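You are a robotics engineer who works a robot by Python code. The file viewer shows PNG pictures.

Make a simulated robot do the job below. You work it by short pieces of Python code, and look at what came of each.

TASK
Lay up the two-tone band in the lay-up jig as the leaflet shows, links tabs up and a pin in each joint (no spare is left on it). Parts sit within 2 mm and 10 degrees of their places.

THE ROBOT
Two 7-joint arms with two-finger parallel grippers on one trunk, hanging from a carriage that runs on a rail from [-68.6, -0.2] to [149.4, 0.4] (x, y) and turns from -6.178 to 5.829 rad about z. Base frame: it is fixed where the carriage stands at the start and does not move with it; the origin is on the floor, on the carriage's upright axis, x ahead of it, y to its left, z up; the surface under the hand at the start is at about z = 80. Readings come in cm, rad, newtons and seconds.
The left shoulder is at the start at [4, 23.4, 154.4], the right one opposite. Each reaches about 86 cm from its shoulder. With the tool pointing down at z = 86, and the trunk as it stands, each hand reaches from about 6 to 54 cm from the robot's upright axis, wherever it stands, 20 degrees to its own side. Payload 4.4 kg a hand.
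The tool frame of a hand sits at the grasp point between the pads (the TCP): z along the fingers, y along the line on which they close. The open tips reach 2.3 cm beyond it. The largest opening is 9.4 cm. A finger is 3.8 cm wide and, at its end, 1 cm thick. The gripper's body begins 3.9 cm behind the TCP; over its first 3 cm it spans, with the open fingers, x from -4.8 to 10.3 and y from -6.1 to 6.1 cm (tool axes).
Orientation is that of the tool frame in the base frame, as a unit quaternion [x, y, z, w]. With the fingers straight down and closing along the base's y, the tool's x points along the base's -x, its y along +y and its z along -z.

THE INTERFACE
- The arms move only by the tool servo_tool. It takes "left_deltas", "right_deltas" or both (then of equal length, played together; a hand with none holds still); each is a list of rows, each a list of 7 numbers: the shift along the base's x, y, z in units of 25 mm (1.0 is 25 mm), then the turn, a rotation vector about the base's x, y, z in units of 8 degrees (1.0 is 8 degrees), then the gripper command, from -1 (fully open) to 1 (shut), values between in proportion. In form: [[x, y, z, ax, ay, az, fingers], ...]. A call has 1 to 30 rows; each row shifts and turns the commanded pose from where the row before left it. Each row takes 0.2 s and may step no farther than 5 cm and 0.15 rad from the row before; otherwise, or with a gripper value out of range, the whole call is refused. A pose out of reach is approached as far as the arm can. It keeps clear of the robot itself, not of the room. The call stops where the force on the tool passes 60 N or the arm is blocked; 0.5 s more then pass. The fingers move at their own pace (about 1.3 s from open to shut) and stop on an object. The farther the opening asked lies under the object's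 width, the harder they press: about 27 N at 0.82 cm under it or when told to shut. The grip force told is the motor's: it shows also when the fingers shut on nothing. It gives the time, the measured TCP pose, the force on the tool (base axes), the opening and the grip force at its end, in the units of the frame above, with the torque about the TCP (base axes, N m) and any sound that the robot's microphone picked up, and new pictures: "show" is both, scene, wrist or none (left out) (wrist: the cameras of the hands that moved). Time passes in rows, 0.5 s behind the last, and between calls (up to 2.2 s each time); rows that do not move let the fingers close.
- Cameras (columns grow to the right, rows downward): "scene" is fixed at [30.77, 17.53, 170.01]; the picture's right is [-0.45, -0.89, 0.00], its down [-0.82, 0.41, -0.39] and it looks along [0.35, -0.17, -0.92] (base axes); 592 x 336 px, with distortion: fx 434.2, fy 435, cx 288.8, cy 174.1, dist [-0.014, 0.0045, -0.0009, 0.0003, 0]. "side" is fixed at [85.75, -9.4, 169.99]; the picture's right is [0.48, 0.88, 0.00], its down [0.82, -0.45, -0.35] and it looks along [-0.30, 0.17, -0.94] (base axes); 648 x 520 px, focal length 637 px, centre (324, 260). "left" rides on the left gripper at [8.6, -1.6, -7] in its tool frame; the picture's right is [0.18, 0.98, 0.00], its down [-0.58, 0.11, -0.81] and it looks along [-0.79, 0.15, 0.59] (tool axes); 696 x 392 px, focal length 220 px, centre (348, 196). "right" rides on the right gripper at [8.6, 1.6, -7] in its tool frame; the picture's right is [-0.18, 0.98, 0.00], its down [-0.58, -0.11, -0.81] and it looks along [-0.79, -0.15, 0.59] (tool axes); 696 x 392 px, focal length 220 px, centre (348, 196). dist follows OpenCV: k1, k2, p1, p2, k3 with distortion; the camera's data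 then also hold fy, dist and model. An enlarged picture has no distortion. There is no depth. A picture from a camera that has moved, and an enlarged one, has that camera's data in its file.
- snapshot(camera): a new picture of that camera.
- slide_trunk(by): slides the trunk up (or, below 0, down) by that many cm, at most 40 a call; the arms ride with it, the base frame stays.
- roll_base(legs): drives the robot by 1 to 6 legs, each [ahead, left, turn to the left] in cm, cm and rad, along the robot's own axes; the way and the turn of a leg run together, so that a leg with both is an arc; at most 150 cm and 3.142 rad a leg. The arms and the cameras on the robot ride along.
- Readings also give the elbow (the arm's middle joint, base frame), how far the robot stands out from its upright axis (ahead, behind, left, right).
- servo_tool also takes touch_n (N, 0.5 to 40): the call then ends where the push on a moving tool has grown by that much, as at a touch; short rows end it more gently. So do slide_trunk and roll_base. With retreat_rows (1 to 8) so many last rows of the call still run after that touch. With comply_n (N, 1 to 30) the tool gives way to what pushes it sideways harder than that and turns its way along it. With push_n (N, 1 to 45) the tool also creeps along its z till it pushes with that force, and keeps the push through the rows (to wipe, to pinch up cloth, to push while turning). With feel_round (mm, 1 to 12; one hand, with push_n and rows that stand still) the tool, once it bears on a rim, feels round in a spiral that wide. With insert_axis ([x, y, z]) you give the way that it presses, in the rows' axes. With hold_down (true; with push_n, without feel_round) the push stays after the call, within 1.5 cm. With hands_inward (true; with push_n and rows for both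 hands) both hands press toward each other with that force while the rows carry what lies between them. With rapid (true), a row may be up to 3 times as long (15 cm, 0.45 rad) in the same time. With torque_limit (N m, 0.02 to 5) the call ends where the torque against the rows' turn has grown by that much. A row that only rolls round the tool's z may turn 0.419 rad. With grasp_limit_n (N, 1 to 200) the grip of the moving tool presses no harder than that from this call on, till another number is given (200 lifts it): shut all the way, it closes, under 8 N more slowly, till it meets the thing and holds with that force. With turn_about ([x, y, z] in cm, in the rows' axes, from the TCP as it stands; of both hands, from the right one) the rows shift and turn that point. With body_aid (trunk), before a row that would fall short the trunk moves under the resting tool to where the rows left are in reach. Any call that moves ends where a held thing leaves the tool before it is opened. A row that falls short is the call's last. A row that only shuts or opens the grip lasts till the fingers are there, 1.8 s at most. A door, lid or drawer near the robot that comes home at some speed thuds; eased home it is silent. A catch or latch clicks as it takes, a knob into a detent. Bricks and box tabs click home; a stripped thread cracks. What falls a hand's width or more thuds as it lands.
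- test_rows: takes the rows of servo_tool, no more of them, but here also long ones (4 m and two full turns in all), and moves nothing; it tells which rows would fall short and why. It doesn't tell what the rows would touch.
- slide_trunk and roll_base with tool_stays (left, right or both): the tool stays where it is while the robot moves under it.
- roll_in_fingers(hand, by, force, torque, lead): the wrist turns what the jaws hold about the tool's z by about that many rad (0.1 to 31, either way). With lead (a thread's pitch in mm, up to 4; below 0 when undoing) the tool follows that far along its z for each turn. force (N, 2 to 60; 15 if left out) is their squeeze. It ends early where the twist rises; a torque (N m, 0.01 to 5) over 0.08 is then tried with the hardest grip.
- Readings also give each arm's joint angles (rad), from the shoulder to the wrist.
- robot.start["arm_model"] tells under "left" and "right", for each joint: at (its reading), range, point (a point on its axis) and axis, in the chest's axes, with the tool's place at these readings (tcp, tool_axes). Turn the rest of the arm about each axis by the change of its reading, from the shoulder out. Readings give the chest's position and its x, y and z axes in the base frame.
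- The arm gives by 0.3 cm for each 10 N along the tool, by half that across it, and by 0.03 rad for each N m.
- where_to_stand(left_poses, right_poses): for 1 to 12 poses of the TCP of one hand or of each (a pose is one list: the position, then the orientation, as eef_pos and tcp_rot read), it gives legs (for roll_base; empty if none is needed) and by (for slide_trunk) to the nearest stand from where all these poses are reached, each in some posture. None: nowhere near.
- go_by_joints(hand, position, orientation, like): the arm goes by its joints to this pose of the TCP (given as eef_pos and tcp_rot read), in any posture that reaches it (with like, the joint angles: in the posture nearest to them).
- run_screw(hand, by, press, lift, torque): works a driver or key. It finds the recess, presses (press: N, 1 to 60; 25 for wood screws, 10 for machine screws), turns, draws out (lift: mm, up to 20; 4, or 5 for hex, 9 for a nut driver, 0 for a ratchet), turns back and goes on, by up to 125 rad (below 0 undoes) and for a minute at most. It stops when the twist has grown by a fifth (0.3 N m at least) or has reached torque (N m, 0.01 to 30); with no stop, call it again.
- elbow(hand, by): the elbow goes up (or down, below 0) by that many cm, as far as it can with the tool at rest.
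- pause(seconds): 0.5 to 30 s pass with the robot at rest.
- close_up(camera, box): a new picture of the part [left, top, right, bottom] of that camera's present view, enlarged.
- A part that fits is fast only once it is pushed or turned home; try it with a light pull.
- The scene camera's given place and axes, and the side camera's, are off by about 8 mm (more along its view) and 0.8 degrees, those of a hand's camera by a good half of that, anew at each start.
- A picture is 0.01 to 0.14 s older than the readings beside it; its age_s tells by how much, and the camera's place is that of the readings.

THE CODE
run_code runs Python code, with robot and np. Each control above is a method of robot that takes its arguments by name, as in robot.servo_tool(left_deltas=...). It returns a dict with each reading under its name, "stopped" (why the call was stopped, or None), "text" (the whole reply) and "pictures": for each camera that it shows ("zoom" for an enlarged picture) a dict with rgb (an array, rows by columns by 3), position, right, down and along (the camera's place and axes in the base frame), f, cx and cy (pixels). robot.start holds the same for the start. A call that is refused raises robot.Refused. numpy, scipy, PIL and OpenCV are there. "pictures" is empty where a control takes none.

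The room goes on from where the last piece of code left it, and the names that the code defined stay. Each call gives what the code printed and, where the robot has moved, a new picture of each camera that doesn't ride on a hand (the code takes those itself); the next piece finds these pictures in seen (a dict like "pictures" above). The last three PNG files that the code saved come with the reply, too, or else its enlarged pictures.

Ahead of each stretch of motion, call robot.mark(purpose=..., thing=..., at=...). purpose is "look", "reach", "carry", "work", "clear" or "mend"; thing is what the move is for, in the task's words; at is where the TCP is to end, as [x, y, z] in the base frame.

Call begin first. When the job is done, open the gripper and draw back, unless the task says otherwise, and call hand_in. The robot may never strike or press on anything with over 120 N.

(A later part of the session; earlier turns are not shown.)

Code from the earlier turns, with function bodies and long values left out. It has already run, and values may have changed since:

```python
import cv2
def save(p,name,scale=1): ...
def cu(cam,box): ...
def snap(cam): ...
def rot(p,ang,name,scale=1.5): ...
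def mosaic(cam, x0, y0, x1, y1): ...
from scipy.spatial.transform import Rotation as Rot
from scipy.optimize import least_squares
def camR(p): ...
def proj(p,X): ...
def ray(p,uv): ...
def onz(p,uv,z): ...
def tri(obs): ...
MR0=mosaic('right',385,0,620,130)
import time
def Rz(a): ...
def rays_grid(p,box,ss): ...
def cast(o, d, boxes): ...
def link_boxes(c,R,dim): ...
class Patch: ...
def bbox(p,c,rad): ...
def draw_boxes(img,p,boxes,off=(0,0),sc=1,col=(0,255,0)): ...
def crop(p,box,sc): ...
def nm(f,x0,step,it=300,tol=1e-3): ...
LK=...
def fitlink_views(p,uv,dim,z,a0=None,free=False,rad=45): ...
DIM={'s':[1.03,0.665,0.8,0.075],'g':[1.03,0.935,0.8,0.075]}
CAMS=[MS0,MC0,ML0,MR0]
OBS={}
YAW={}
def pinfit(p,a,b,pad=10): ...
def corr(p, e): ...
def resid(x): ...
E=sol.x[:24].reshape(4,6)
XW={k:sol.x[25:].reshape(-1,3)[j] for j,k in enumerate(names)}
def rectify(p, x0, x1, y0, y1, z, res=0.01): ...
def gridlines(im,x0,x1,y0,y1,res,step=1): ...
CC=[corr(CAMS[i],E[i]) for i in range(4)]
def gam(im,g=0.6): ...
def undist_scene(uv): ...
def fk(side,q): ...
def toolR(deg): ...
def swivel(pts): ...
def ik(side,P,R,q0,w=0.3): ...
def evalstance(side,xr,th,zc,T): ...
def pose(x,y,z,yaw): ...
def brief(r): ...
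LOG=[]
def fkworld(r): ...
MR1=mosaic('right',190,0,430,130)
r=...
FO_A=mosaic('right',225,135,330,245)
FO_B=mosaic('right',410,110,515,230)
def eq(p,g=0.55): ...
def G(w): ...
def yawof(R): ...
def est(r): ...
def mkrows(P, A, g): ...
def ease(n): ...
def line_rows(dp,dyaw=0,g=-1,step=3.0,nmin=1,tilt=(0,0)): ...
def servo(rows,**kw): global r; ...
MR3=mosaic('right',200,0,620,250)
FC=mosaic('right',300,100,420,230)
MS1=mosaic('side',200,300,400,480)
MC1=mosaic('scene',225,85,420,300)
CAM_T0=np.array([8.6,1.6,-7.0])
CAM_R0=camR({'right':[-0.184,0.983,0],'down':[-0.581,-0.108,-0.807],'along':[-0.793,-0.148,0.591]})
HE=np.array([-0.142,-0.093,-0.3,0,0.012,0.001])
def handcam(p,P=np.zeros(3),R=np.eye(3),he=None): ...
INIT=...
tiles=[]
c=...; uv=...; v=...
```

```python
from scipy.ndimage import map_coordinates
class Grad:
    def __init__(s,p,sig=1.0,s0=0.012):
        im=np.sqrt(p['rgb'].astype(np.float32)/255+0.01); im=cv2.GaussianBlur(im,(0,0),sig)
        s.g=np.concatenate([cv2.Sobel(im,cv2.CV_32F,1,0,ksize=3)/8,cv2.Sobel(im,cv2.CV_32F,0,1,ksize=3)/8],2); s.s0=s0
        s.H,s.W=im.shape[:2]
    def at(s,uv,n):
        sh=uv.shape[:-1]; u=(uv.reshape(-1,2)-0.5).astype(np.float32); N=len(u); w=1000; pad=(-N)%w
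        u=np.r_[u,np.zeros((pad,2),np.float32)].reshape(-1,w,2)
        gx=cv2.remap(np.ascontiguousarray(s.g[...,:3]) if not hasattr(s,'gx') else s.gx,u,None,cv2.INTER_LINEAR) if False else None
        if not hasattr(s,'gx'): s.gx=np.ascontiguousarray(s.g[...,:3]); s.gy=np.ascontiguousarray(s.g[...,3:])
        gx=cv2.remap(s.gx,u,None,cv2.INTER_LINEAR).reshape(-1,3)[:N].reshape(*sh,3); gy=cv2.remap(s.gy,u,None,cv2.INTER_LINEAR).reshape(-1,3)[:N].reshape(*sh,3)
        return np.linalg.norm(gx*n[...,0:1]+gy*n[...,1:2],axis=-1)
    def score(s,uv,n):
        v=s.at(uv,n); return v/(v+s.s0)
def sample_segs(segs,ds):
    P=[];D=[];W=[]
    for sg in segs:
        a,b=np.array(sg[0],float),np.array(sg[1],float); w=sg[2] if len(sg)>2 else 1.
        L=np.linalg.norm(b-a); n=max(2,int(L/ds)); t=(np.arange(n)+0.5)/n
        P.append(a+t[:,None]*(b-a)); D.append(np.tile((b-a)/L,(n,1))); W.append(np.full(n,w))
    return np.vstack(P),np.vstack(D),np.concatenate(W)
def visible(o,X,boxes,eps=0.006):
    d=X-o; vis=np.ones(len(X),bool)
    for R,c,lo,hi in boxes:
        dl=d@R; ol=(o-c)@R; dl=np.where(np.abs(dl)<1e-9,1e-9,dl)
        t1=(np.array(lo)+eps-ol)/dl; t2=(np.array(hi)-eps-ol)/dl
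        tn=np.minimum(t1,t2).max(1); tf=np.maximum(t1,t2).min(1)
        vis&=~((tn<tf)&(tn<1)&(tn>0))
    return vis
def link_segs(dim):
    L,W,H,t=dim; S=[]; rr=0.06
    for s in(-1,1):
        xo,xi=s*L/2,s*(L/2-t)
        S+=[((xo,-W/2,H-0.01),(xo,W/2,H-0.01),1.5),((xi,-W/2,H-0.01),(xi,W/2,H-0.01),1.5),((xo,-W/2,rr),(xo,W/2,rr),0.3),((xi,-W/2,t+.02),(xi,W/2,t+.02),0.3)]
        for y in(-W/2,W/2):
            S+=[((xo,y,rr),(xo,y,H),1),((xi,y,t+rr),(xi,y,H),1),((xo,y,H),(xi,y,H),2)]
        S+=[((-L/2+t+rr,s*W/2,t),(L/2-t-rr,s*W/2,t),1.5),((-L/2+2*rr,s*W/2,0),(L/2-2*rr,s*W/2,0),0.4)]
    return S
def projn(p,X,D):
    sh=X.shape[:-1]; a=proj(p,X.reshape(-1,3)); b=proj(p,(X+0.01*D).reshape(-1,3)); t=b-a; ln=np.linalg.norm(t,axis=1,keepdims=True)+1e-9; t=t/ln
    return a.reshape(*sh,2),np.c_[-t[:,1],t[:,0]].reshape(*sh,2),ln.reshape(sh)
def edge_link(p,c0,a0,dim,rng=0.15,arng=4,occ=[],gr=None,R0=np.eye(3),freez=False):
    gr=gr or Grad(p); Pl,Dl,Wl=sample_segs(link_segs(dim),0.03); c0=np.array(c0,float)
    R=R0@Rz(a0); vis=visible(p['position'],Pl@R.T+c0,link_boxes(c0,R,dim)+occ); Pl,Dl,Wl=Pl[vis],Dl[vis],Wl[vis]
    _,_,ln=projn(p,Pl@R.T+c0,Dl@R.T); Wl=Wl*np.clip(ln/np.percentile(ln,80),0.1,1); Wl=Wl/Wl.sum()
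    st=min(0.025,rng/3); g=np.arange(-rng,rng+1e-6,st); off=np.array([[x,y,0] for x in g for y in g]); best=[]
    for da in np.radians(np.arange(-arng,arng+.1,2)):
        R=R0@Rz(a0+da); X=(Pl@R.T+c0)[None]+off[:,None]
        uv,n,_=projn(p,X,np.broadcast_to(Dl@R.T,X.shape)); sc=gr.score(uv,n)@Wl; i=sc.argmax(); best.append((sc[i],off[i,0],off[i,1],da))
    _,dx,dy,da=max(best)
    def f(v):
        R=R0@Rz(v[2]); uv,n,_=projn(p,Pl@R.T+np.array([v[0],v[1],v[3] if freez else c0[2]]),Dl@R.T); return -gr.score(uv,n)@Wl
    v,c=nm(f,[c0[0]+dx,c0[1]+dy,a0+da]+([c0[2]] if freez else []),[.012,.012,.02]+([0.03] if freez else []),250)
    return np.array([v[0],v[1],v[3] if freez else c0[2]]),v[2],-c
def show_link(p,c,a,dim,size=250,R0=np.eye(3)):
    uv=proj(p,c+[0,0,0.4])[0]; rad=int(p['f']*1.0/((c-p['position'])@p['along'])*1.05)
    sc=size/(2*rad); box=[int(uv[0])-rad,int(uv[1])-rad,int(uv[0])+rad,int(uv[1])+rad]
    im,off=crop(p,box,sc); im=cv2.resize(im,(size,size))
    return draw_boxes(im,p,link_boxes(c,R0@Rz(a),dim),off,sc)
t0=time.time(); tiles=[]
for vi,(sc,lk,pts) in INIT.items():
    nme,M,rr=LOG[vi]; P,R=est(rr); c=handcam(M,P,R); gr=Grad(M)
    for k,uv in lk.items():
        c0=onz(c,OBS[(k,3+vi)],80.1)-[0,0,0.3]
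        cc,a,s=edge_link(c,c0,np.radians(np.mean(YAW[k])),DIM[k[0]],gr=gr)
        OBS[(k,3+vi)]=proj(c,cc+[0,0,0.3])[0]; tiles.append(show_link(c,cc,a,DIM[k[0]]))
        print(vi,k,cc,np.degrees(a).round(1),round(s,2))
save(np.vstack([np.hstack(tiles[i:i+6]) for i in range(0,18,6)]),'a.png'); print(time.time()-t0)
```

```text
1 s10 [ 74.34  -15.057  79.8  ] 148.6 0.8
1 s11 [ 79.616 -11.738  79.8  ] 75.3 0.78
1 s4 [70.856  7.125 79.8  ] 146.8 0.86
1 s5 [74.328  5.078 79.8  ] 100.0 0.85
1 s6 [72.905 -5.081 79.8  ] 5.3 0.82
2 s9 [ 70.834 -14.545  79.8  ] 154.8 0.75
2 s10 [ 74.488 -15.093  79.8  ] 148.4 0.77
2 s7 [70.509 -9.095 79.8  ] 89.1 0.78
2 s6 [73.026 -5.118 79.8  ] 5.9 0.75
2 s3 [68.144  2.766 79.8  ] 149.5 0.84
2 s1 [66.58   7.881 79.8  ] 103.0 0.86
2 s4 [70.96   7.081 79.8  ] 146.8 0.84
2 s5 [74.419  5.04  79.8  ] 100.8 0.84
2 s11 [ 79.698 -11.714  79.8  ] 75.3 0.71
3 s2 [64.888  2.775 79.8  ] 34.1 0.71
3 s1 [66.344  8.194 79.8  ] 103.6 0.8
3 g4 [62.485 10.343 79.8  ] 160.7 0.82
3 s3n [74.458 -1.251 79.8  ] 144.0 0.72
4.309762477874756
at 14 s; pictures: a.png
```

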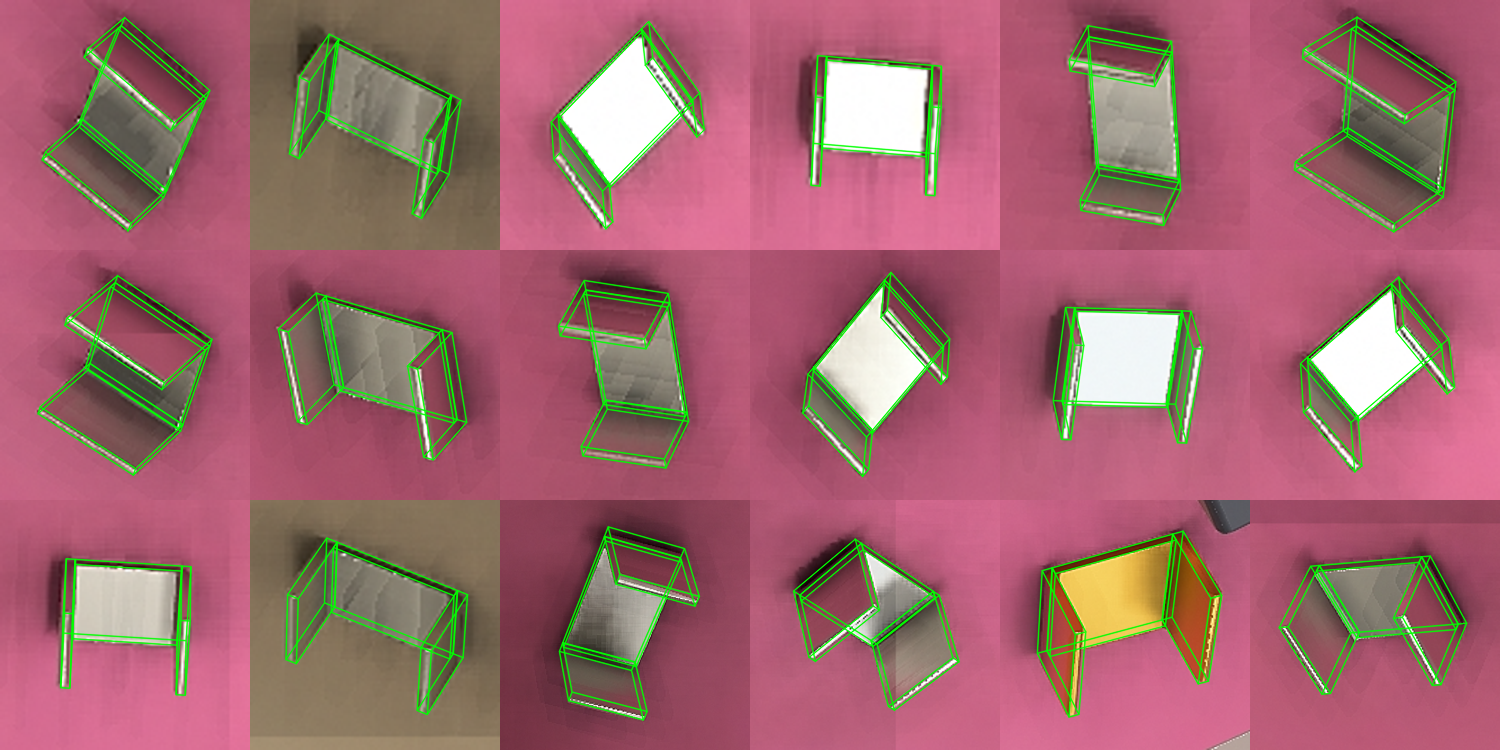

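```python
for i in range(4):
    gr=Grad(CC[i],0.8)
    for k in LK:
        if (k,i) in OBS and k!='s0':
            c0=onz(CC[i],OBS[(k,i)],79.94)-[0,0,0.3]
            cc,a,s=edge_link(CC[i],c0,np.radians(np.mean(YAW[k])),DIM[k[0]],gr=gr,rng=0.12)
            OBS[(k,i)]=proj(CC[i],cc+[0,0,0.3])[0]
FF=[(FO_A,-1,9.41,{'in':(437,138),'seam':(387,143),'step':(149,432),'far':(671,503),'seam2':(152,865)}),
    (FO_B,1,9.41,{'in':(301,124),'seam':(368,112),'step':(692,363),'seam2':(694,872)}),
    (FC,-1,1.81,{'in':(319,381),'seam':(262,386),'step':(75,682),'seam2':(197,1125)}),
    (FC,1,1.81,{'in':(660,326),'seam':(716,318),'step':(927,569)})]
fn=['in','seam','step','far','seam2']
F0={'in':[1.9,0.05,2.3],'seam':[1.9,0.35,2.3],'step':[1.9,1.4,0.2],'far':[-1.9,0.05,2.3],'seam2':[1.9,0.35,-2]}
names=sorted({k for k,i in OBS})
EST=[est(l[2]) for l in LOG]
def unpack(x):
    E=x[:18].reshape(3,6); he=x[18:24]; nz=x[24:48].reshape(4,6); zm=x[48]; Ff=x[49:64].reshape(5,3); X=x[64:].reshape(-1,3)
    cs=[corr(CAMS[i],E[i]) for i in range(3)]+[handcam(LOG[j][1],EST[j][0]+nz[j,:3],Rot.from_rotvec(nz[j,3:]).as_matrix()@EST[j][1],he) for j in range(4)]
    return E,he,nz,zm,Ff,X,cs
def resid(x,verbose=False):
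    E,he,nz,zm,Ff,X,cs=unpack(x); r=[]
    for (k,i),uv in OBS.items():
        e=proj(cs[i],X[names.index(k)])[0]-uv
        r+=list(e/(0.6 if k[0] in'sg' else 1.5))
        if verbose and np.linalg.norm(e)>2: print(k,i,e)
    for i in range(3): r+=list(E[i]/([0.5,0.5,0.8,.008,.008,.008] if i<2 else [0.27,0.27,0.4,.0045,.0045,.0045]))
    r+=list(he/[.3,.3,.4,.006,.006,.006]); r+=list((nz/[.06,.06,.06,.001,.001,.001]).ravel())
    for j,k in enumerate(names):
        if k[0] in 'sg' and k!='s11': r.append((X[j,2]-zm-0.3)/0.01)
        elif k[0]=='p' and k[:2]!='p8': r.append((X[j,2]-zm-0.09)/0.03)
        elif k[:3]=='mat': r.append((X[j,2]-zm)/0.02)
    for p,s,w,d in FF:
        c=handcam(p,he=he)
        for k,uv in d.items():
            f=Ff[fn.index(k)]; e=proj(c,np.array([f[0],s*(w/2+f[1]),f[2]]))[0]-np.array(uv)/1.6
            r+=list(e/(3 if k=='seam2' else 1.2))
            if verbose: print(k,s,w,e)
    r+=[(Ff[0,2]-2.29)/0.03,(Ff[3,2]-Ff[0,2])/0.01,(Ff[3,0]+Ff[0,0])/0.02,(Ff[3,1]-Ff[0,1])/0.02,(Ff[0,0]-1.88)/0.1]
    return np.array(r)
x0=np.r_[E[:3].ravel(),HE,np.zeros(24),79.8,np.array([F0[k] for k in fn]).ravel(),np.array([XW[k] for k in names]).ravel()]
sol=least_squares(resid,x0,loss='soft_l1',x_scale='jac')
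E3,he,nz,zm,Ff,X,cs=unpack(sol.x); resid(sol.x,True)
cov=np.linalg.inv(sol.jac.T@sol.jac); sd=np.sqrt(np.diag(cov))
print('he',he,sd[18:24]); print(nz); print('zm',zm,sd[48]); print(Ff); print(E3)
print('cam in tool',handcam({},he=he)['position'])
```

```text
p1b 1 [-1.5   -1.562]
in -1 9.41 [ 0.491 -0.509]
seam -1 9.41 [-0.504  0.234]
step -1 9.41 [0.278 0.314]
far -1 9.41 [-0.332  0.107]
seam2 -1 9.41 [-0.038 -1.615]
in 1 9.41 [ 0.681 -0.132]
seam 1 9.41 [-0.397 -0.208]
step 1 9.41 [ 0.046 -0.137]
seam2 1 9.41 [0.473 2.378]
in -1 1.81 [-0.256 -0.393]
seam -1 1.81 [0.699 0.671]
step -1 1.81 [-0.361  0.217]
seam2 -1 1.81 [ 0.189 -0.863]
in 1 1.81 [-0.576  1.108]
seam 1 1.81 [ 0.365 -0.653]
step 1 1.81 [-0.264 -0.302]
he [-0.36  -0.171 -1.102  0.004  0.01  -0.001] [0.018 0.035 0.042 0.002 0.001 0.001]
[[ 0.01  -0.     0.025  0.    -0.001  0.   ]
 [ 0.049 -0.065 -0.044 -0.    -0.     0.001]
 [-0.015  0.015  0.001  0.     0.    -0.001]
 [-0.032  0.025 -0.002 -0.     0.    -0.   ]]
zm 80.26134451598288 0.08081863288756613
[[ 1.846  0.095  2.293]
 [ 1.868  0.424  2.282]
 [ 1.872  1.327  0.1  ]
 [-1.848  0.087  2.294]
 [ 1.843  0.427 -2.695]]
[[-0.152 -0.546 -0.602 -0.001 -0.01  -0.   ]
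 [ 0.188  0.142 -0.115  0.005  0.003  0.001]
 [ 0.182  0.278 -0.094 -0.    -0.009  0.003]]
cam in tool [ 9.639  1.428 -7.514]
at 14 s; pictures: none, as the robot has not moved
```

```python
HE=he.copy(); ZM=zm; E=np.vstack([E3,np.zeros(6)]); CS=cs
XW={k:X[j] for j,k in enumerate(names)}
for k in names: print(k,XW[k])
b=(49,63,4.6,9.1)
zz=XW['j3'][2]
save(np.vstack([gridlines(gam(rectify(CS[i],*b,81.45)),*b,0.01) for i in (0,1,6)]),'a.png')
J3=mosaic('right',520,0,696,130); save(gam(J3['rgb'],0.7),'b.png',1.3)
```

```text
g1 [49.565  3.436 80.562]
g2 [56.34  10.032 80.563]
g3 [56.335  0.471 80.56 ]
g4 [62.161  9.778 80.561]
j1 [49.463  8.483 81.35 ]
j2 [49.508  4.759 81.445]
j3 [61.355  4.789 81.466]
j4 [61.372  8.486 81.36 ]
js1 [50.176  6.611 81.65 ]
js2 [60.729  6.628 81.498]
leaf [ 72.95  -19.454  80.585]
mat [ 76.926 -17.223  80.258]
mat2 [76.824 13.172 80.263]
p1a [56.96  -2.359 80.345]
p1b [59.174 -2.298 80.343]
p2a [42.052  9.88  80.357]
p2b [44.053 10.984 80.353]
p3a [42.614  8.084 80.346]
p3b [44.37   6.67  80.347]
p4a [37.025  1.405 80.353]
p4b [39.186  1.86  80.352]
p5a [37.072 -6.499 80.347]
p5b [39.174 -7.244 80.343]
p6a [49.352 -9.637 80.355]
p6b [ 50.344 -11.709  80.352]
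p7a [52.126 -8.53  80.355]
p7b [ 52.881 -10.67   80.351]
p8a [ 39.622 -11.279  80.515]
p8b [ 41.826 -11.367  80.996]
rs1 [43.006  3.203 80.856]
rs2 [ 43.025 -11.954  80.847]
s1 [66.023  7.611 80.565]
s10 [ 73.871 -15.323  80.561]
s11 [ 79.254 -12.082  80.357]
s2 [64.564  2.189 80.56 ]
s3 [67.58   2.491 80.559]
s3n [74.096 -1.842 80.563]
s4 [70.406  6.805 80.56 ]
s5 [73.871  4.762 80.561]
s6 [72.44  -5.379 80.561]
s7 [69.921 -9.346 80.564]
s8 [ 63.26  -13.858  80.564]
s9 [ 70.226 -14.769  80.56 ]
at 14 s; pictures: a.png, b.png
```

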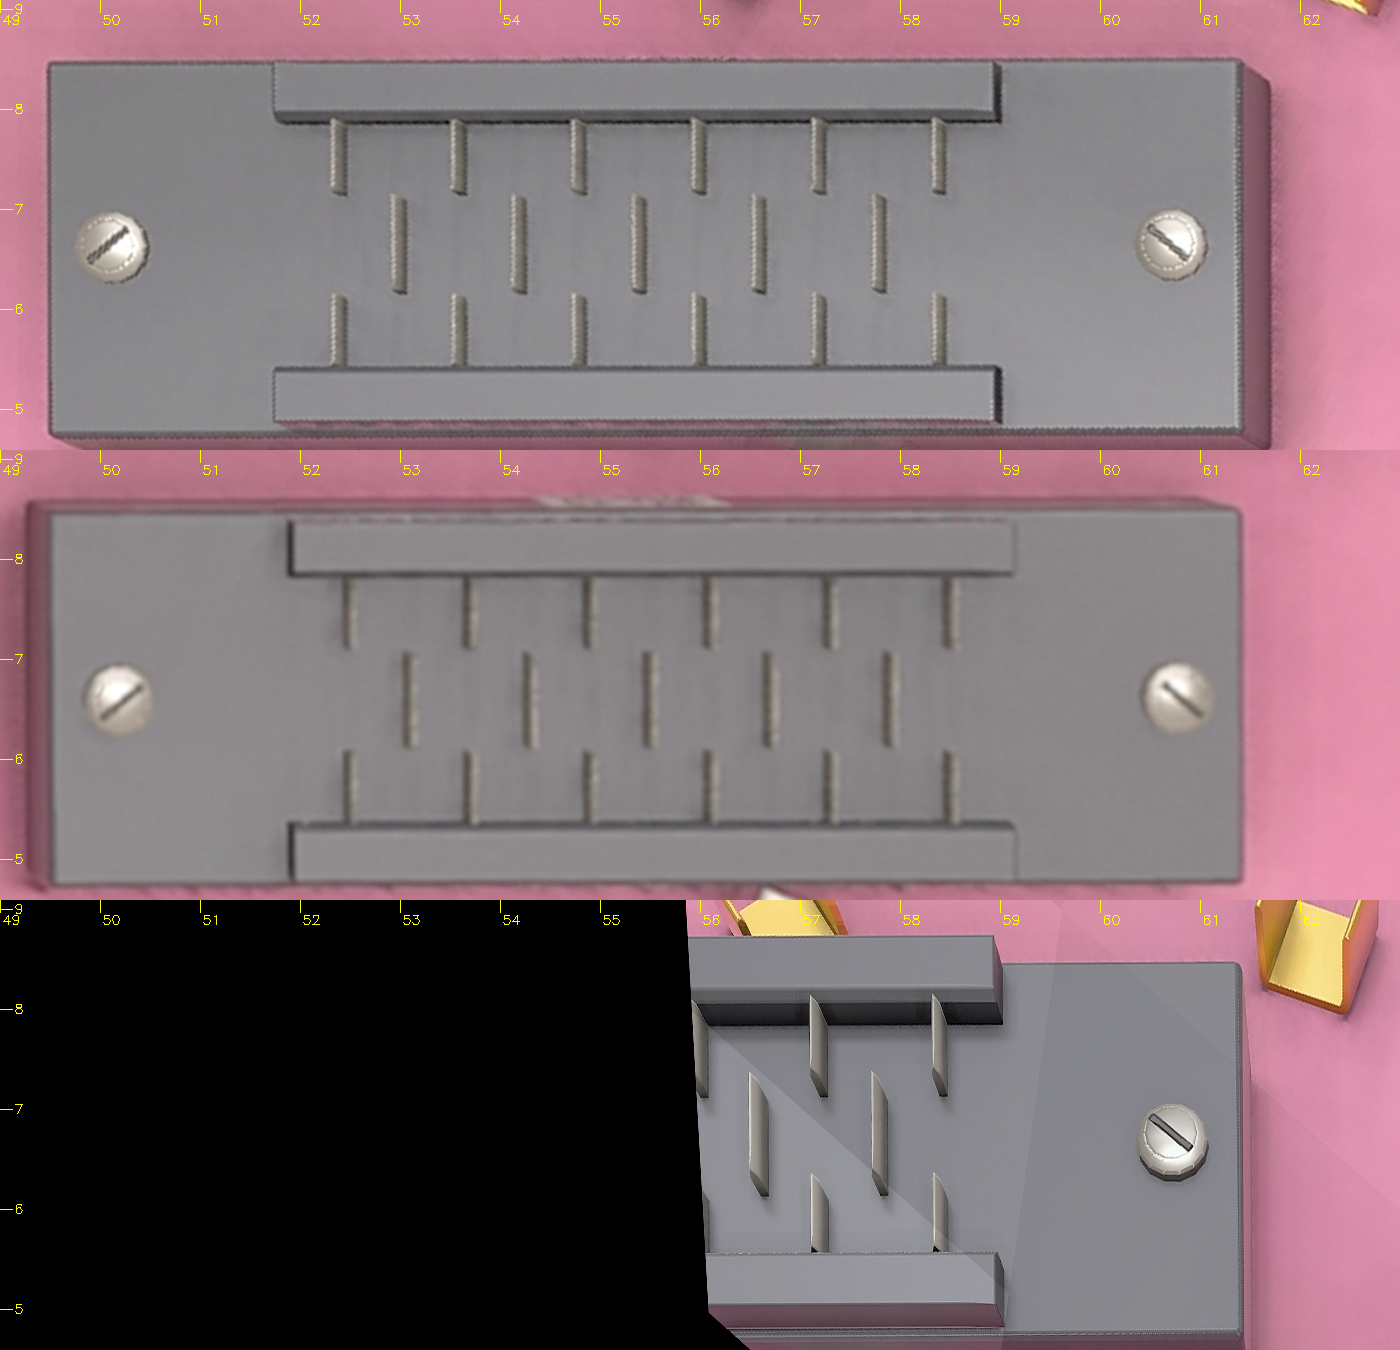

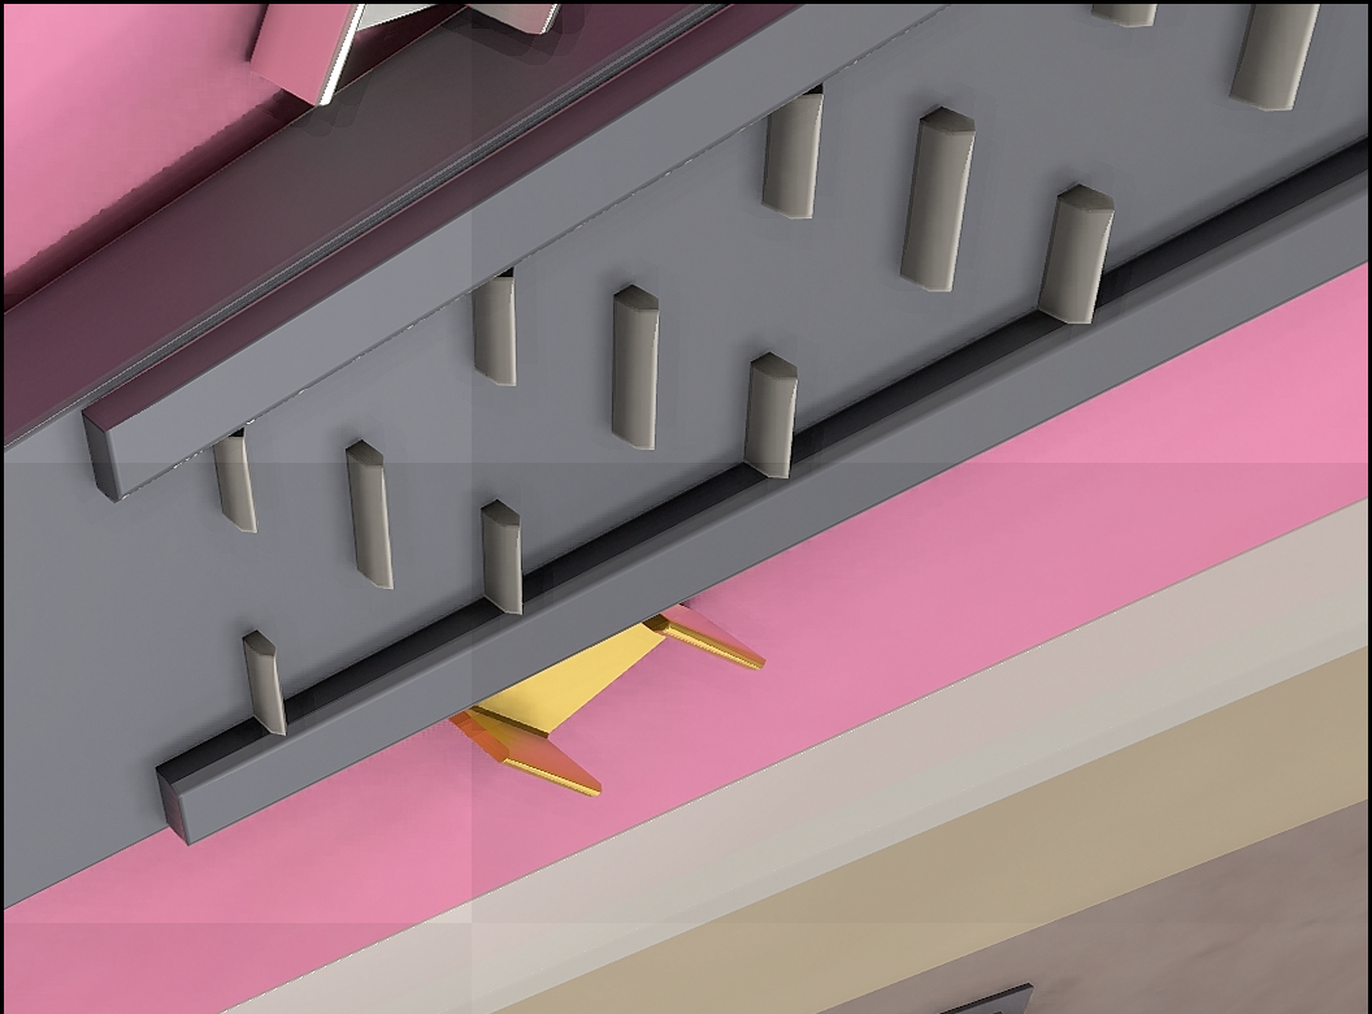

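```python
JD=dict(pl=5.95,pw=1.87,rx=3.6,ri=1.23,rh1=0.2,rc=1.32,rh=0.3,ro=1.83,bt=0.055,bs=0.15,bh=0.25,sy=0.5,gy=0.48,pitch=1.2)
I3=np.eye(3); Z3=np.zeros(3)
def jig_model(d):
    S=[];B=[(I3,Z3,(-d['pl'],-d['pw'],-1.1),(d['pl'],d['pw'],0))]
    for s in(-1,1):
        S+=[((-d['pl'],s*d['pw'],0),(d['pl'],s*d['pw'],0),.3),((s*d['pl'],-d['pw'],0),(s*d['pl'],d['pw'],0),.3)]
        prof=[(d['ri'],0),(d['ri'],d['rh1']),(d['rc'],d['rh']),(d['ro'],d['rh']),(d['ro'],0)]
        for j,(y,z) in enumerate(prof[:4]): S.append(((-d['rx'],s*y,z),(d['rx'],s*y,z),.5))
        for e in(-1,1):
            for a,b in zip(prof,prof[1:]+prof[:1]): S.append(((e*d['rx'],s*a[0],a[1]),(e*d['rx'],s*b[0],b[1]),1))
        ys=sorted([s*d['ri'],s*d['ro']]); B.append((I3,Z3,(-d['rx'],ys[0],0),(d['rx'],ys[1],d['rh1'])))
        ys=sorted([s*d['rc'],s*d['ro']]); B.append((I3,Z3,(-d['rx'],ys[0],0),(d['rx'],ys[1],d['rh'])))
    ribs=[(d['pitch']*(i-2.5),*sorted([s*d['sy'],s*d['ri']])) for i in range(6) for s in(-1,1)]+[(d['pitch']*(i-2),-d['gy'],d['gy']) for i in range(5)]
    t=d['bt']; prof=[(-t,0),(-t,d['bs']),(0,d['bh']),(t,d['bs']),(t,0)]
    for x,y0,y1 in ribs:
        for j,(u,z) in enumerate(prof): S.append(((x+u,y0,z),(x+u,y1,z),1 if j in(0,2,4) else .5))
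        for y in(y0,y1):
            for a,b in zip(prof,prof[1:]+prof[:1]): S.append(((x+a[0],y,a[1]),(x+b[0],y,b[1]),1))
        B.append((I3,Z3,(x-t,y0,0),(x+t,y1,d['bs']))); B.append((I3,Z3,(x-t/2,y0,0),(x+t/2,y1,(d['bs']+d['bh'])/2)))
    return S,B
def sample_fixed(segs,ns):
    P=[];D=[];W=[]
    for sg,n in zip(segs,ns):
        a,b=np.array(sg[0],float),np.array(sg[1],float); t=(np.arange(n)+0.5)/n
        P.append(a+t[:,None]*(b-a)); D.append(np.tile((b-a)/(np.linalg.norm(b-a)+1e-9),(n,1))); W.append(np.full(n,sg[2]))
    return np.vstack(P),np.vstack(D),np.concatenate(W)
def draw_pts(im,p,X,off=(0,0),sc=1,col=(0,255,0)):
    for u in (proj(p,X)-off)*sc:
        if 0<=u[0]<im.shape[1] and 0<=u[1]<im.shape[0]: im[int(u[1]),int(u[0])]=col
    return im
J3c=handcam(J3,EST[3][0]+nz[3,:3],Rot.from_rotvec(nz[3,3:]).as_matrix()@EST[3][1])
views=[CS[0],CS[1],CS[2],J3c]; grs=[Grad(v,s,0.02) for v,s in zip(views,(0.8,0.8,0.8,1.5))]
S,B=jig_model(JD); ns=[max(2,int(np.linalg.norm(np.subtract(s[1],s[0]))/0.06)) for s in S]
keys=list(JD); JP=np.array([55.435,6.625,81.45,0.001])
def jigcost(v,shifts=None):
    d=dict(zip(keys,v[4:4+len(keys)])); Pj,Dj,Wj=sample_fixed(jig_model(d)[0],ns); R=Rz(v[3]); tot=0
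    for i,(p,g,vis,w) in enumerate(zip(views,grs,VIS,(1,0.5,0.5,2))):
        uv,n,_=projn(p,Pj[vis]@R.T+v[:3],Dj[vis]@R.T); tot+=w*(g.score(uv,n)@Wj[vis])/Wj[vis].sum()
    return -tot
v=np.r_[JP,[JD[k] for k in keys]]; t0=time.time()
for it in range(4):
    d=dict(zip(keys,v[4:])); S,B=jig_model(d); Pj,Dj,Wj=sample_fixed(S,ns); VIS=[]
    for p in views:
        o=(p['position']-v[:3])@Rz(v[3]); uv=proj(p,Pj@Rz(v[3]).T+v[:3]); H,W=p['rgb'].shape[:2]
        VIS.append(visible(o,Pj,B,0.004)&(uv[:,0]>5)&(uv[:,1]>5)&(uv[:,0]<W-5)&(uv[:,1]<H-5))
    for j in range(len(v)):
        st=(0.002 if j in(3,len(v)-1) else 0.012)/(1 if it<2 else 2.5); cand=v[j]+st*np.arange(-4,5)
        cs_=[jigcost(np.r_[v[:j],c,v[j+1:]]) for c in cand]; v[j]=cand[int(np.argmin(cs_))]
    print(v[:4],min(cs_),time.time()-t0)
print({k:round(x,3) for k,x in zip(keys,v[4:])})
S,B=jig_model(dict(zip(keys,v[4:]))); Pj,Dj,Wj=sample_segs(S,0.008); vis=visible((J3c['position']-v[:3])@Rz(v[3]),Pj,B,0.004)
save(draw_pts(gam(J3['rgb'],0.7),J3c,Pj[vis]@Rz(v[3]).T+v[:3]),'a.png',1.3)
```

```text
[55.447  6.601 81.45   0.003] -2.7254431115252657 2.9546377658843994
[55.447  6.613 81.45   0.003] -2.8159622467217975 5.738744020462036
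[55.447  6.618 81.445  0.003] -2.8356656881847226 8.339321374893188
[55.452  6.618 81.445  0.003] -2.8637968073978275 11.200355052947998
{'pl': np.float64(5.938), 'pw': np.float64(1.887), 'rx': np.float64(3.578), 'ri': np.float64(1.218), 'rh1': np.float64(0.21), 'rc': np.float64(1.294), 'rh': np.float64(0.298), 'ro': np.float64(1.782), 'bt': np.float64(0.038), 'bs': np.float64(0.232), 'bh': np.float64(0.308), 'sy': np.float64(0.512), 'gy': np.float64(0.475), 'pitch': np.float64(1.196)}
at 14 s; pictures: a.png
```

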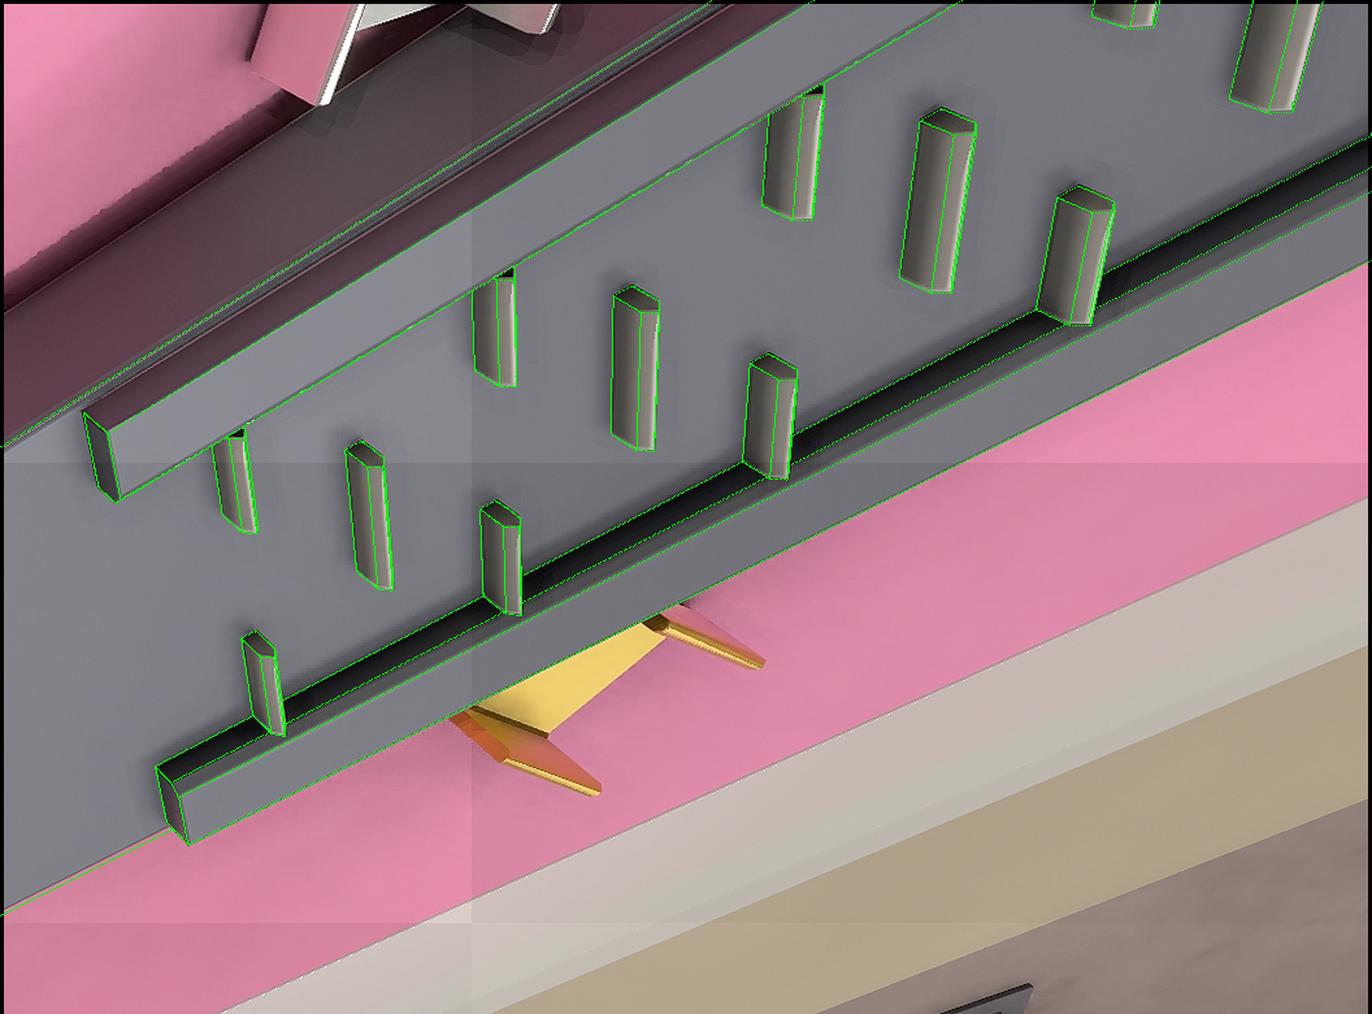

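```python
JD=dict(pl=5.95,pw=1.86,rx=3.59,ri=1.222,rh1=0.21,rc=1.298,rh=0.3,ro=1.79,bt=0.04,bs=0.232,bh=0.305,sy=0.512,gy=0.476,pitch=1.2)
JC=np.array([55.445,6.62,81.45]); JA=0.002
GR=[Grad(c,0.8 if i<6 else 1.2) for i,c in enumerate(CS)]
LINK={}
def link_multi(k,dim,v0,step=(.015,.015,.02),idx=None):
    Pl,Dl,Wl=sample_segs(link_segs(dim),0.03); sets=[]
    for i in (idx or range(7)):
        if (k,i) in OBS and not (k=='s3n' and i==0):
            R=Rz(v0[2]); c=np.array([v0[0],v0[1],v0[3]]); sets.append((i,visible(CS[i]['position'],Pl@R.T+c,link_boxes(c,R,dim))))
    def f(v):
        R=Rz(v[2]); c=np.array([v[0],v[1],v0[3]]); t=0
        for i,vis in sets:
            uv,n,_=projn(CS[i],Pl[vis]@R.T+c,Dl[vis]@R.T); t+=GR[i].score(uv,n)@Wl[vis]/Wl[vis].sum()
        return -t/len(sets)
    v,c=nm(f,v0[:3],step,150); return np.r_[v,v0[3]],-c
for k in [k for k in XW if k[0] in 'sg' and k!='s3']:
    v,s=link_multi(k,DIM[k[0]],np.array([XW[k][0],XW[k][1],np.radians(np.mean(YAW[k])),ZM if k!='s11' else XW[k][2]-0.3]))
    LINK[k]=v; print(k,v[[0,1,3]],np.degrees(v[2]).round(1),round(s,2))
# sizes from the two nearest hand views
def dimfit(ks,dim):
    items=[(k,i) for k in ks for i in(5,6) if (k,i) in OBS]
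    S=link_segs(dim); ns=[max(2,int(np.linalg.norm(np.subtract(s[1],s[0]))/0.03)) for s in S]; Pl,Dl,Wl=sample_fixed(S,ns)
    st={}
    for k,i in items:
        c,a,s=edge_link(CS[i],LINK[k][[0,1,3]],LINK[k][2],dim,rng=0.06,gr=GR[i]); st[k,i]=[c,a,visible(CS[i]['position'],Pl@Rz(a).T+c,link_boxes(c,Rz(a),dim))]
    def sc(k,i,c,a,M):
        vis=st[k,i][2]; uv,n,_=projn(CS[i],M[0][vis]@Rz(a).T+c,M[1][vis]@Rz(a).T); return GR[i].score(uv,n)@M[2][vis]/M[2][vis].sum()
    for it in range(4):
        dim,_=nm(lambda d:-sum(sc(k,i,*st[k,i][:2],M) for M in [sample_fixed(link_segs(d),ns)] for k,i in items),dim,[.01,.01,.01,.008],150)
        M=sample_fixed(link_segs(dim),ns)
        for k,i in items:
            c,a,_=st[k,i]; v,_=nm(lambda v:-sc(k,i,np.array([v[0],v[1],c[2]]),v[2],M),[c[0],c[1],a],[.006,.006,.01],80); st[k,i][:2]=np.array([v[0],v[1],c[2]]),v[2]
    return dim
print(dimfit(['s1','s2','s3n','s4','s5','s6','s7'],DIM['s'])); print(dimfit(['g4'],DIM['g']))
```

```text
g1 [49.566  3.435 80.261] 11.6 0.87
g2 [56.339 10.032 80.261] 31.7 0.87
g3 [56.339  0.472 80.261] 133.5 0.88
g4 [62.161  9.775 80.261] 160.6 0.86
s1 [66.023  7.611 80.261] 103.6 0.83
s10 [ 73.869 -15.323  80.261] 148.3 0.83
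s11 [ 79.251 -12.081  80.057] 75.8 0.76
s2 [64.567  2.198 80.261] 34.0 0.8
s3n [74.093 -1.84  80.261] 144.0 0.71
s4 [70.405  6.801 80.261] 146.3 0.84
s5 [73.868  4.759 80.261] 100.6 0.83
s6 [72.44  -5.377 80.261] 6.3 0.81
s7 [69.919 -9.352 80.261] 88.9 0.82
s8 [ 63.261 -13.857  80.261] 88.5 0.83
s9 [ 70.224 -14.768  80.261] 154.5 0.82
[1.037 0.667 0.79  0.059]
[1.036 0.943 0.8   0.064]
at 14 s; pictures: none, as the robot has not moved
```

```python
DIM={'s':[1.038,0.667,0.795,0.062],'g':[1.038,0.943,0.795,0.062]}
LINK['s3']=LINK.pop('s3n')
TIP=2.3
def view(x0=300,y0=100,x1=420,y1=220):
    W,H=696,392; bw,bh=116,65; F=219.5*6
    out=np.zeros((int((y1-y0)*6),int((x1-x0)*6),3),np.float32); have=np.zeros(out.shape[:2],bool)
    nx=max(1,int(np.ceil((x1-x0-bw)/(bw-8)))+1); ny=max(1,int(np.ceil((y1-y0-bh)/(bh-8)))+1)
    for y in np.linspace(y0,max(y0,y1-bh),ny).astype(int):
        for x in np.linspace(x0,max(x0,x1-bw),nx).astype(int):
            p=cu('right',[x,y,x+bw,y+bh]); F=p['f'] if not have.any() else F
            CX=(348-x0)*6; CY=(196-y0)*6; s=F/p['f']
            M=np.array([[s,0,CX-s*p['cx']+0.5*s-0.5],[0,s,CY-s*p['cy']+0.5*s-0.5]])
            w=cv2.warpAffine(p['rgb'].astype(np.float32),M,out.shape[1::-1],flags=cv2.INTER_CUBIC,borderMode=cv2.BORDER_REPLICATE)
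            m=np.zeros(p['rgb'].shape[:2],np.uint8); m[1:-1,1:-1]=1
            m=cv2.warpAffine(m,M,out.shape[1::-1],flags=cv2.INTER_NEAREST)>0
            ov=m&have&(w.max(2)<235)&(out.max(2)<235)&(w.max(2)>25)
            if ov.sum()>300: w*=np.median(out[ov].sum(1)/w[ov].sum(1))
            new=m&~have; out[new]=w[new]; have|=m
    if (~have).any():
        from scipy.ndimage import distance_transform_edt as edt
        ii=edt(~have,return_distances=False,return_indices=True); out=out[ii[0],ii[1]]
    return dict(rgb=np.clip(out,0,255).astype(np.uint8),f=F,cx=CX,cy=CY)
def hand_boxes(P,R,w):
    return [(R,P,(-1.92,w/2-0.02,-4),(1.92,w/2+1.1,TIP+0.03)),(R,P,(-1.92,-w/2-1.1,-4),(1.92,-w/2+0.02,TIP+0.03)),
            (R,P,(-1.92,w/2,-4),(1.92,w/2+1.45,0.3)),(R,P,(-1.92,-w/2-1.45,-4),(1.92,-w/2,0.3)),(R,P,(-3.5,-5,-9),(3.6,5,-3.8))]
JS,JB=jig_model(JD); JPT=sample_segs(JS,0.05)
def jig_world():
    R=Rz(JA); return (JPT[0]@R.T+JC,JPT[1]@R.T,JPT[2]),[(R,JC,lo,hi) for _,_,lo,hi in JB]
def link_world(v,kind):
    Pl,Dl,Wl=sample_segs(link_segs(DIM[kind]),0.04); R=Rz(v[2]); c=v[[0,1,3]]
    return (Pl@R.T+c,Dl@R.T,Wl),link_boxes(c,R,DIM[kind])
def localize(M,P,R,w,skip=(),usejig=True,uselinks=True,rng=0.18,extra_occ=[],verbose=True,freerot=True,gr=None):
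    c=handcam(M,P,R); gr=gr or Grad(M,1.3,0.02); pts=[]; occ=hand_boxes(P,R,w)+list(extra_occ)
    a,b=jig_world(); occ+=b
    if usejig: pts.append(a)
    for k,v in LINK.items():
        if k in skip: continue
        a,b=link_world(v,k[0]); occ+=b
        if uselinks: pts.append(a)
    X,D,Wt=[np.concatenate([q[i] for q in pts]) for i in range(3)]
    H,W=M['rgb'].shape[:2]; uv=proj(c,X); ok=((X-c['position'])@c['along']>2)&(uv[:,0]>25)&(uv[:,1]>25)&(uv[:,0]<W-25)&(uv[:,1]<H-25)
    X,D,Wt=X[ok],D[ok],Wt[ok]; ok=visible(c['position'],X,occ,0.004); X,D,Wt=X[ok],D[ok],Wt[ok]
    uv,n,ln=projn(c,X,D); Wt=Wt*np.clip(ln/np.percentile(ln,80),0.1,1); Wt/=Wt.sum()
    sub=np.random.RandomState(0).choice(len(X),min(500,len(X)),replace=False)
    g=np.arange(-rng,rng+1e-6,0.03); off=np.array([[x,y,z] for x in g for y in g for z in g])
    g2=Grad(M,2.2,0.015)
    uvs=proj(c,(X[sub][None]-off[:,None]).reshape(-1,3)).reshape(len(off),-1,2)
    sc=g2.score(uvs,n[sub][None])@Wt[sub]; d0=off[sc.argmax()]
    def pose(v): return P+v[:3],(Rot.from_rotvec(v[3:]).as_matrix()@R if len(v)>3 else R)
    def f(v,g=gr): return -g.score(proj(handcam(M,*pose(v)),X),n)@Wt+(0.002*np.sum((v[3:]/0.002)**2) if len(v)>3 else 0)
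    v,s=nm(lambda v:f(v,g2),d0,[.015]*3,120); v,s=nm(f,v,[.008]*3,150)
    if freerot: v,s=nm(f,np.r_[v,0,0,0],[.006]*3+[.0008]*3,500)
    if verbose: print('loc n',len(X),'shift',v[:3],'rot(deg)',np.degrees(v[3:]),'score %.2f'%-s)
    return *pose(v),X
def relpick(k,P,R,w,M,rng=0.2,freez=False):
    c=handcam(M,P,R); cc,a,s=edge_link(c,LINK[k][[0,1,3]],LINK[k][2],DIM[k[0]],rng=rng,occ=hand_boxes(P,R,w),gr=Grad(M,1.2,0.015),freez=freez)
    return c,cc,a,s
CMD=EST[3][0]+nz[3,:3]   # best knowledge of the present TCP
def curve_rows(ctrl,dyaw,g,step=3.2,nmin=3,yaw_span=(0.0,1.0)):
    # Bezier through relative control points, first is zero
    from scipy.special import comb
    C=np.vstack([Z3,ctrl]); m=len(C)-1; t=np.linspace(0,1,300)
    Bz=np.stack([comb(m,i)*t**i*(1-t)**(m-i) for i in range(m+1)],1)@C
    arc=np.r_[0,np.cumsum(np.linalg.norm(np.diff(Bz,axis=0),axis=1))]; n=nmin
    while True:
        s=ease(n); Pp=np.stack([np.interp(s*arc[-1],arc,Bz[:,j]) for j in range(3)],1)
        u=np.clip((np.arange(n+1)/n-yaw_span[0])/(yaw_span[1]-yaw_span[0]),0,1); A=np.outer(u,[0,0,dyaw])
        if np.linalg.norm(np.diff(Pp,axis=0),axis=1).max()<=step and np.abs(np.diff(A[:,2])).max()<=8.4: break
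        n+=1
    return mkrows(Pp,A,g)
k='s4'; yaw=np.degrees(LINK[k][2])+90; GX={'s':1.45,'g':1.38}
tgt=np.r_[LINK[k][:2]-GX['s']*toolR(yaw)[:2,0],ZM+0.795+1.0+TIP]
robot.mark(purpose='reach',thing='steel link',at=[float(tgt[0]),float(tgt[1]),float(tgt[2]-1.23)])
servo(line_rows(tgt-CMD,yaw-yawof(est(r)[1]),G(1.8),nmin=4)); CMD=tgt
P,R=est(r); print('cmd',CMD,'est',P,'fk',fkworld(r)[0])
M=view(130,20,696,260); P1,R1,Xp=localize(M,P,R,1.8); print(P1,yawof(R1))
c,cc,a,s=relpick(k,P1,R1,1.8,M); print(cc,np.degrees(a),s,'in tool',(cc-P1)@R1)
c,cc2,a,s=relpick(k,P1,R1,1.8,M,freez=True); print('freez',cc2)
save(draw_pts(M['rgb'].copy(),c,Xp),'a.png',0.5); save(show_link(c,cc,a,DIM['s'],500),'b.png')
```

```text
t 14.9 stop None P [71.19  7.88 84.2 ] yaw 236.36 tilt [-0.15 -0.21] w 1.81 gf 0.0 F [-0.5 -0.7 -0.1] elb [ 50. -14. 112.] q [-0.2   0.71  0.19  1.25  0.78 -1.27 -0.1 ] zc 140.63
cmd [71.21   8.008 84.356] est [71.262  7.885 84.281] fk [71.334  7.89  84.362]
loc n 1319 shift [-0.032  0.059  0.042] rot(deg) [0.079 0.095 0.03 ] score 0.68
[71.23   7.945 84.323] 236.39097181689746
[70.404  6.812 80.261] 145.86653811940494 0.7655020568874987 in tool [1.383 0.052 4.068]
freez [70.405  6.812 80.26 ]
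at 15 s; pictures: scene, side, a.png, b.png
```

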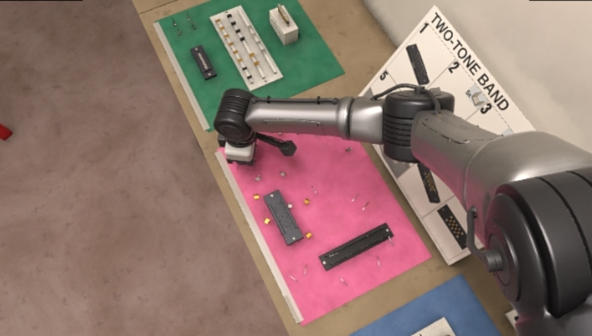

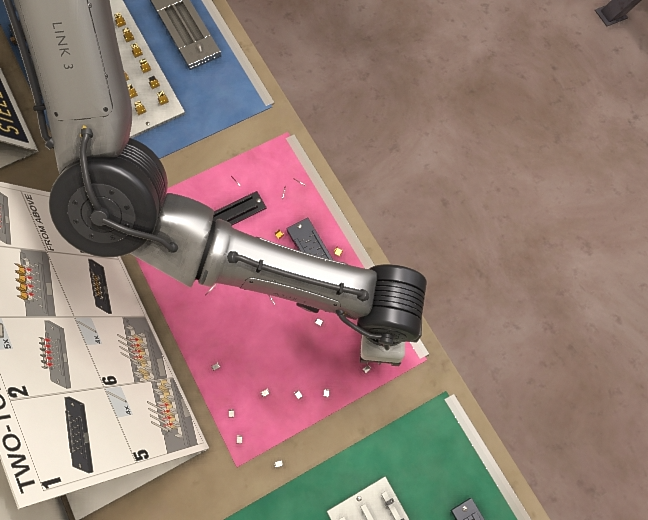

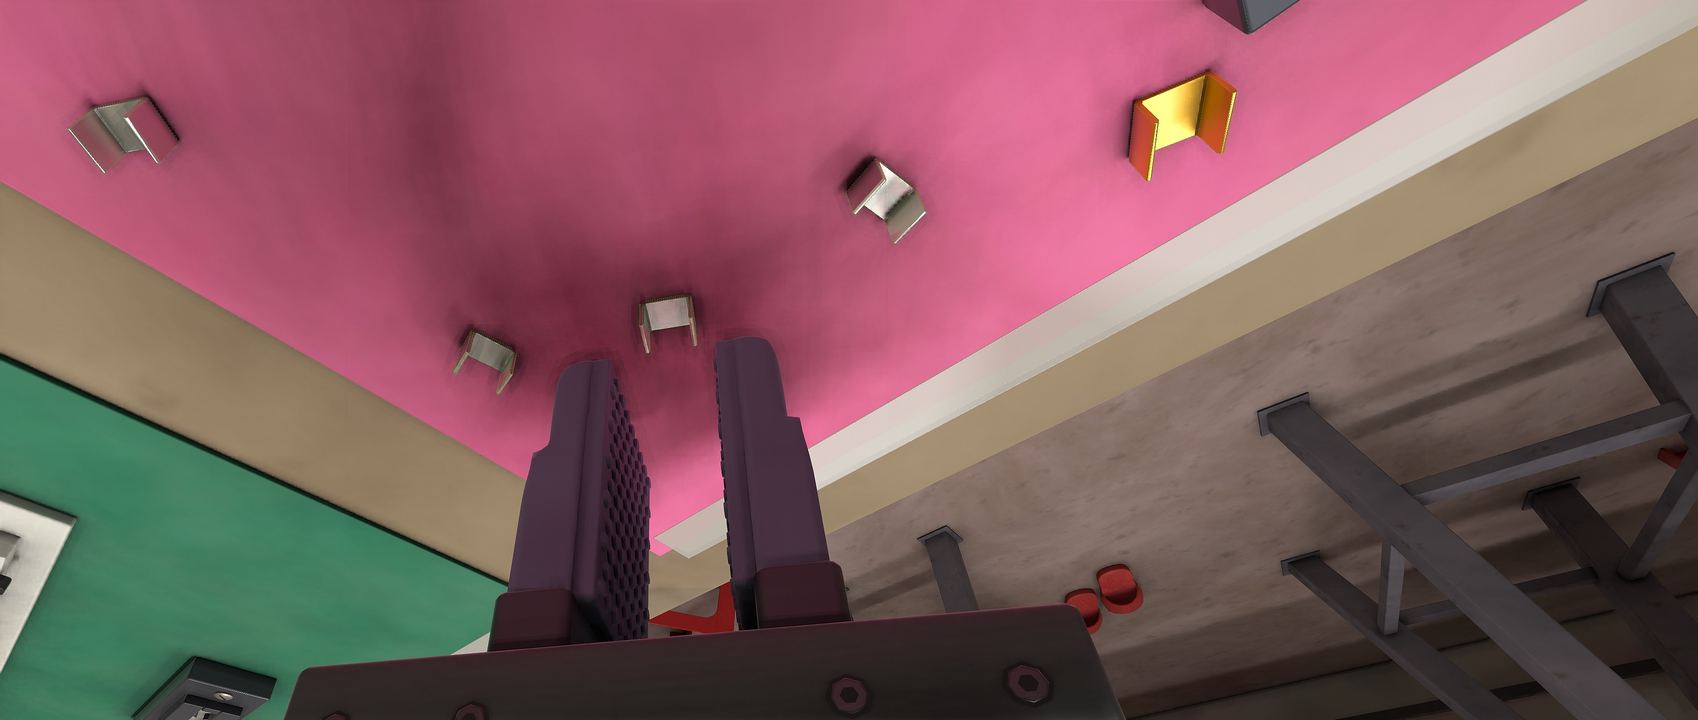

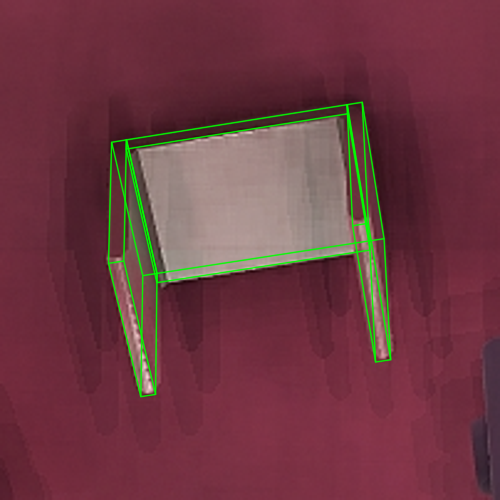

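```python
GD=0.22
tgt=np.r_[cc[:2]-GX['s']*toolR(yaw)[:2,0],ZM+0.795-GD+TIP]
d=tgt-P1; print(d)
rows=line_rows(d,0,G(1.8),nmin=3)+[[0,0,0,0,0,0,G(1.8)]]+[[0,0,0,0,0,0,1]]
servo(rows,grasp_limit_n=6); CMD=tgt
P,R=est(r); w=r['right_width']; print('cmd',CMD,'est',P,'fk',fkworld(r)[0])
M=view(130,20,696,260); P1,R1,Xp=localize(M,P,R,w,skip=[k]); print(P1,yawof(R1))
c,cc,a,s=relpick(k,P1,R1,w,M); print(cc,np.degrees(a),s,'in tool',(cc-P1)@R1)
c,cc2,a,s=relpick(k,P1,R1,w,M,freez=True); print('freez',cc2)
save(show_link(c,cc,a,DIM['s'],500),'b.png'); Mc=view(300,110,416,175); save(gam(Mc['rgb'],0.7),'a.png',2)
```

```text
[-0.021  0.074 -1.187]
t 16.7 stop None P [71.2   8.11 83.13] yaw 236.36 tilt [-0.1  -0.05] w 1.03 gf 4.7 F [ 0.3 -0.1  0. ] elb [ 50. -13. 112.] q [-0.18  0.7   0.17  1.21  0.77 -1.24 -0.12] zc 140.63
cmd [71.209  8.019 83.136] est [71.222  8.096 83.145] fk [71.243  8.082 83.161]
loc n 1038 shift [-0.043 -0.033  0.007] rot(deg) [-0.007  0.039  0.068] score 0.65
[71.179  8.063 83.153] 236.42849875956955
[70.391  6.87  80.261] 144.3049947093439 0.7439152904354571 in tool [ 1.423 -0.008  2.894]
freez [70.501  6.997 80.053]
at 17 s; pictures: scene, side, b.png, a.png
```

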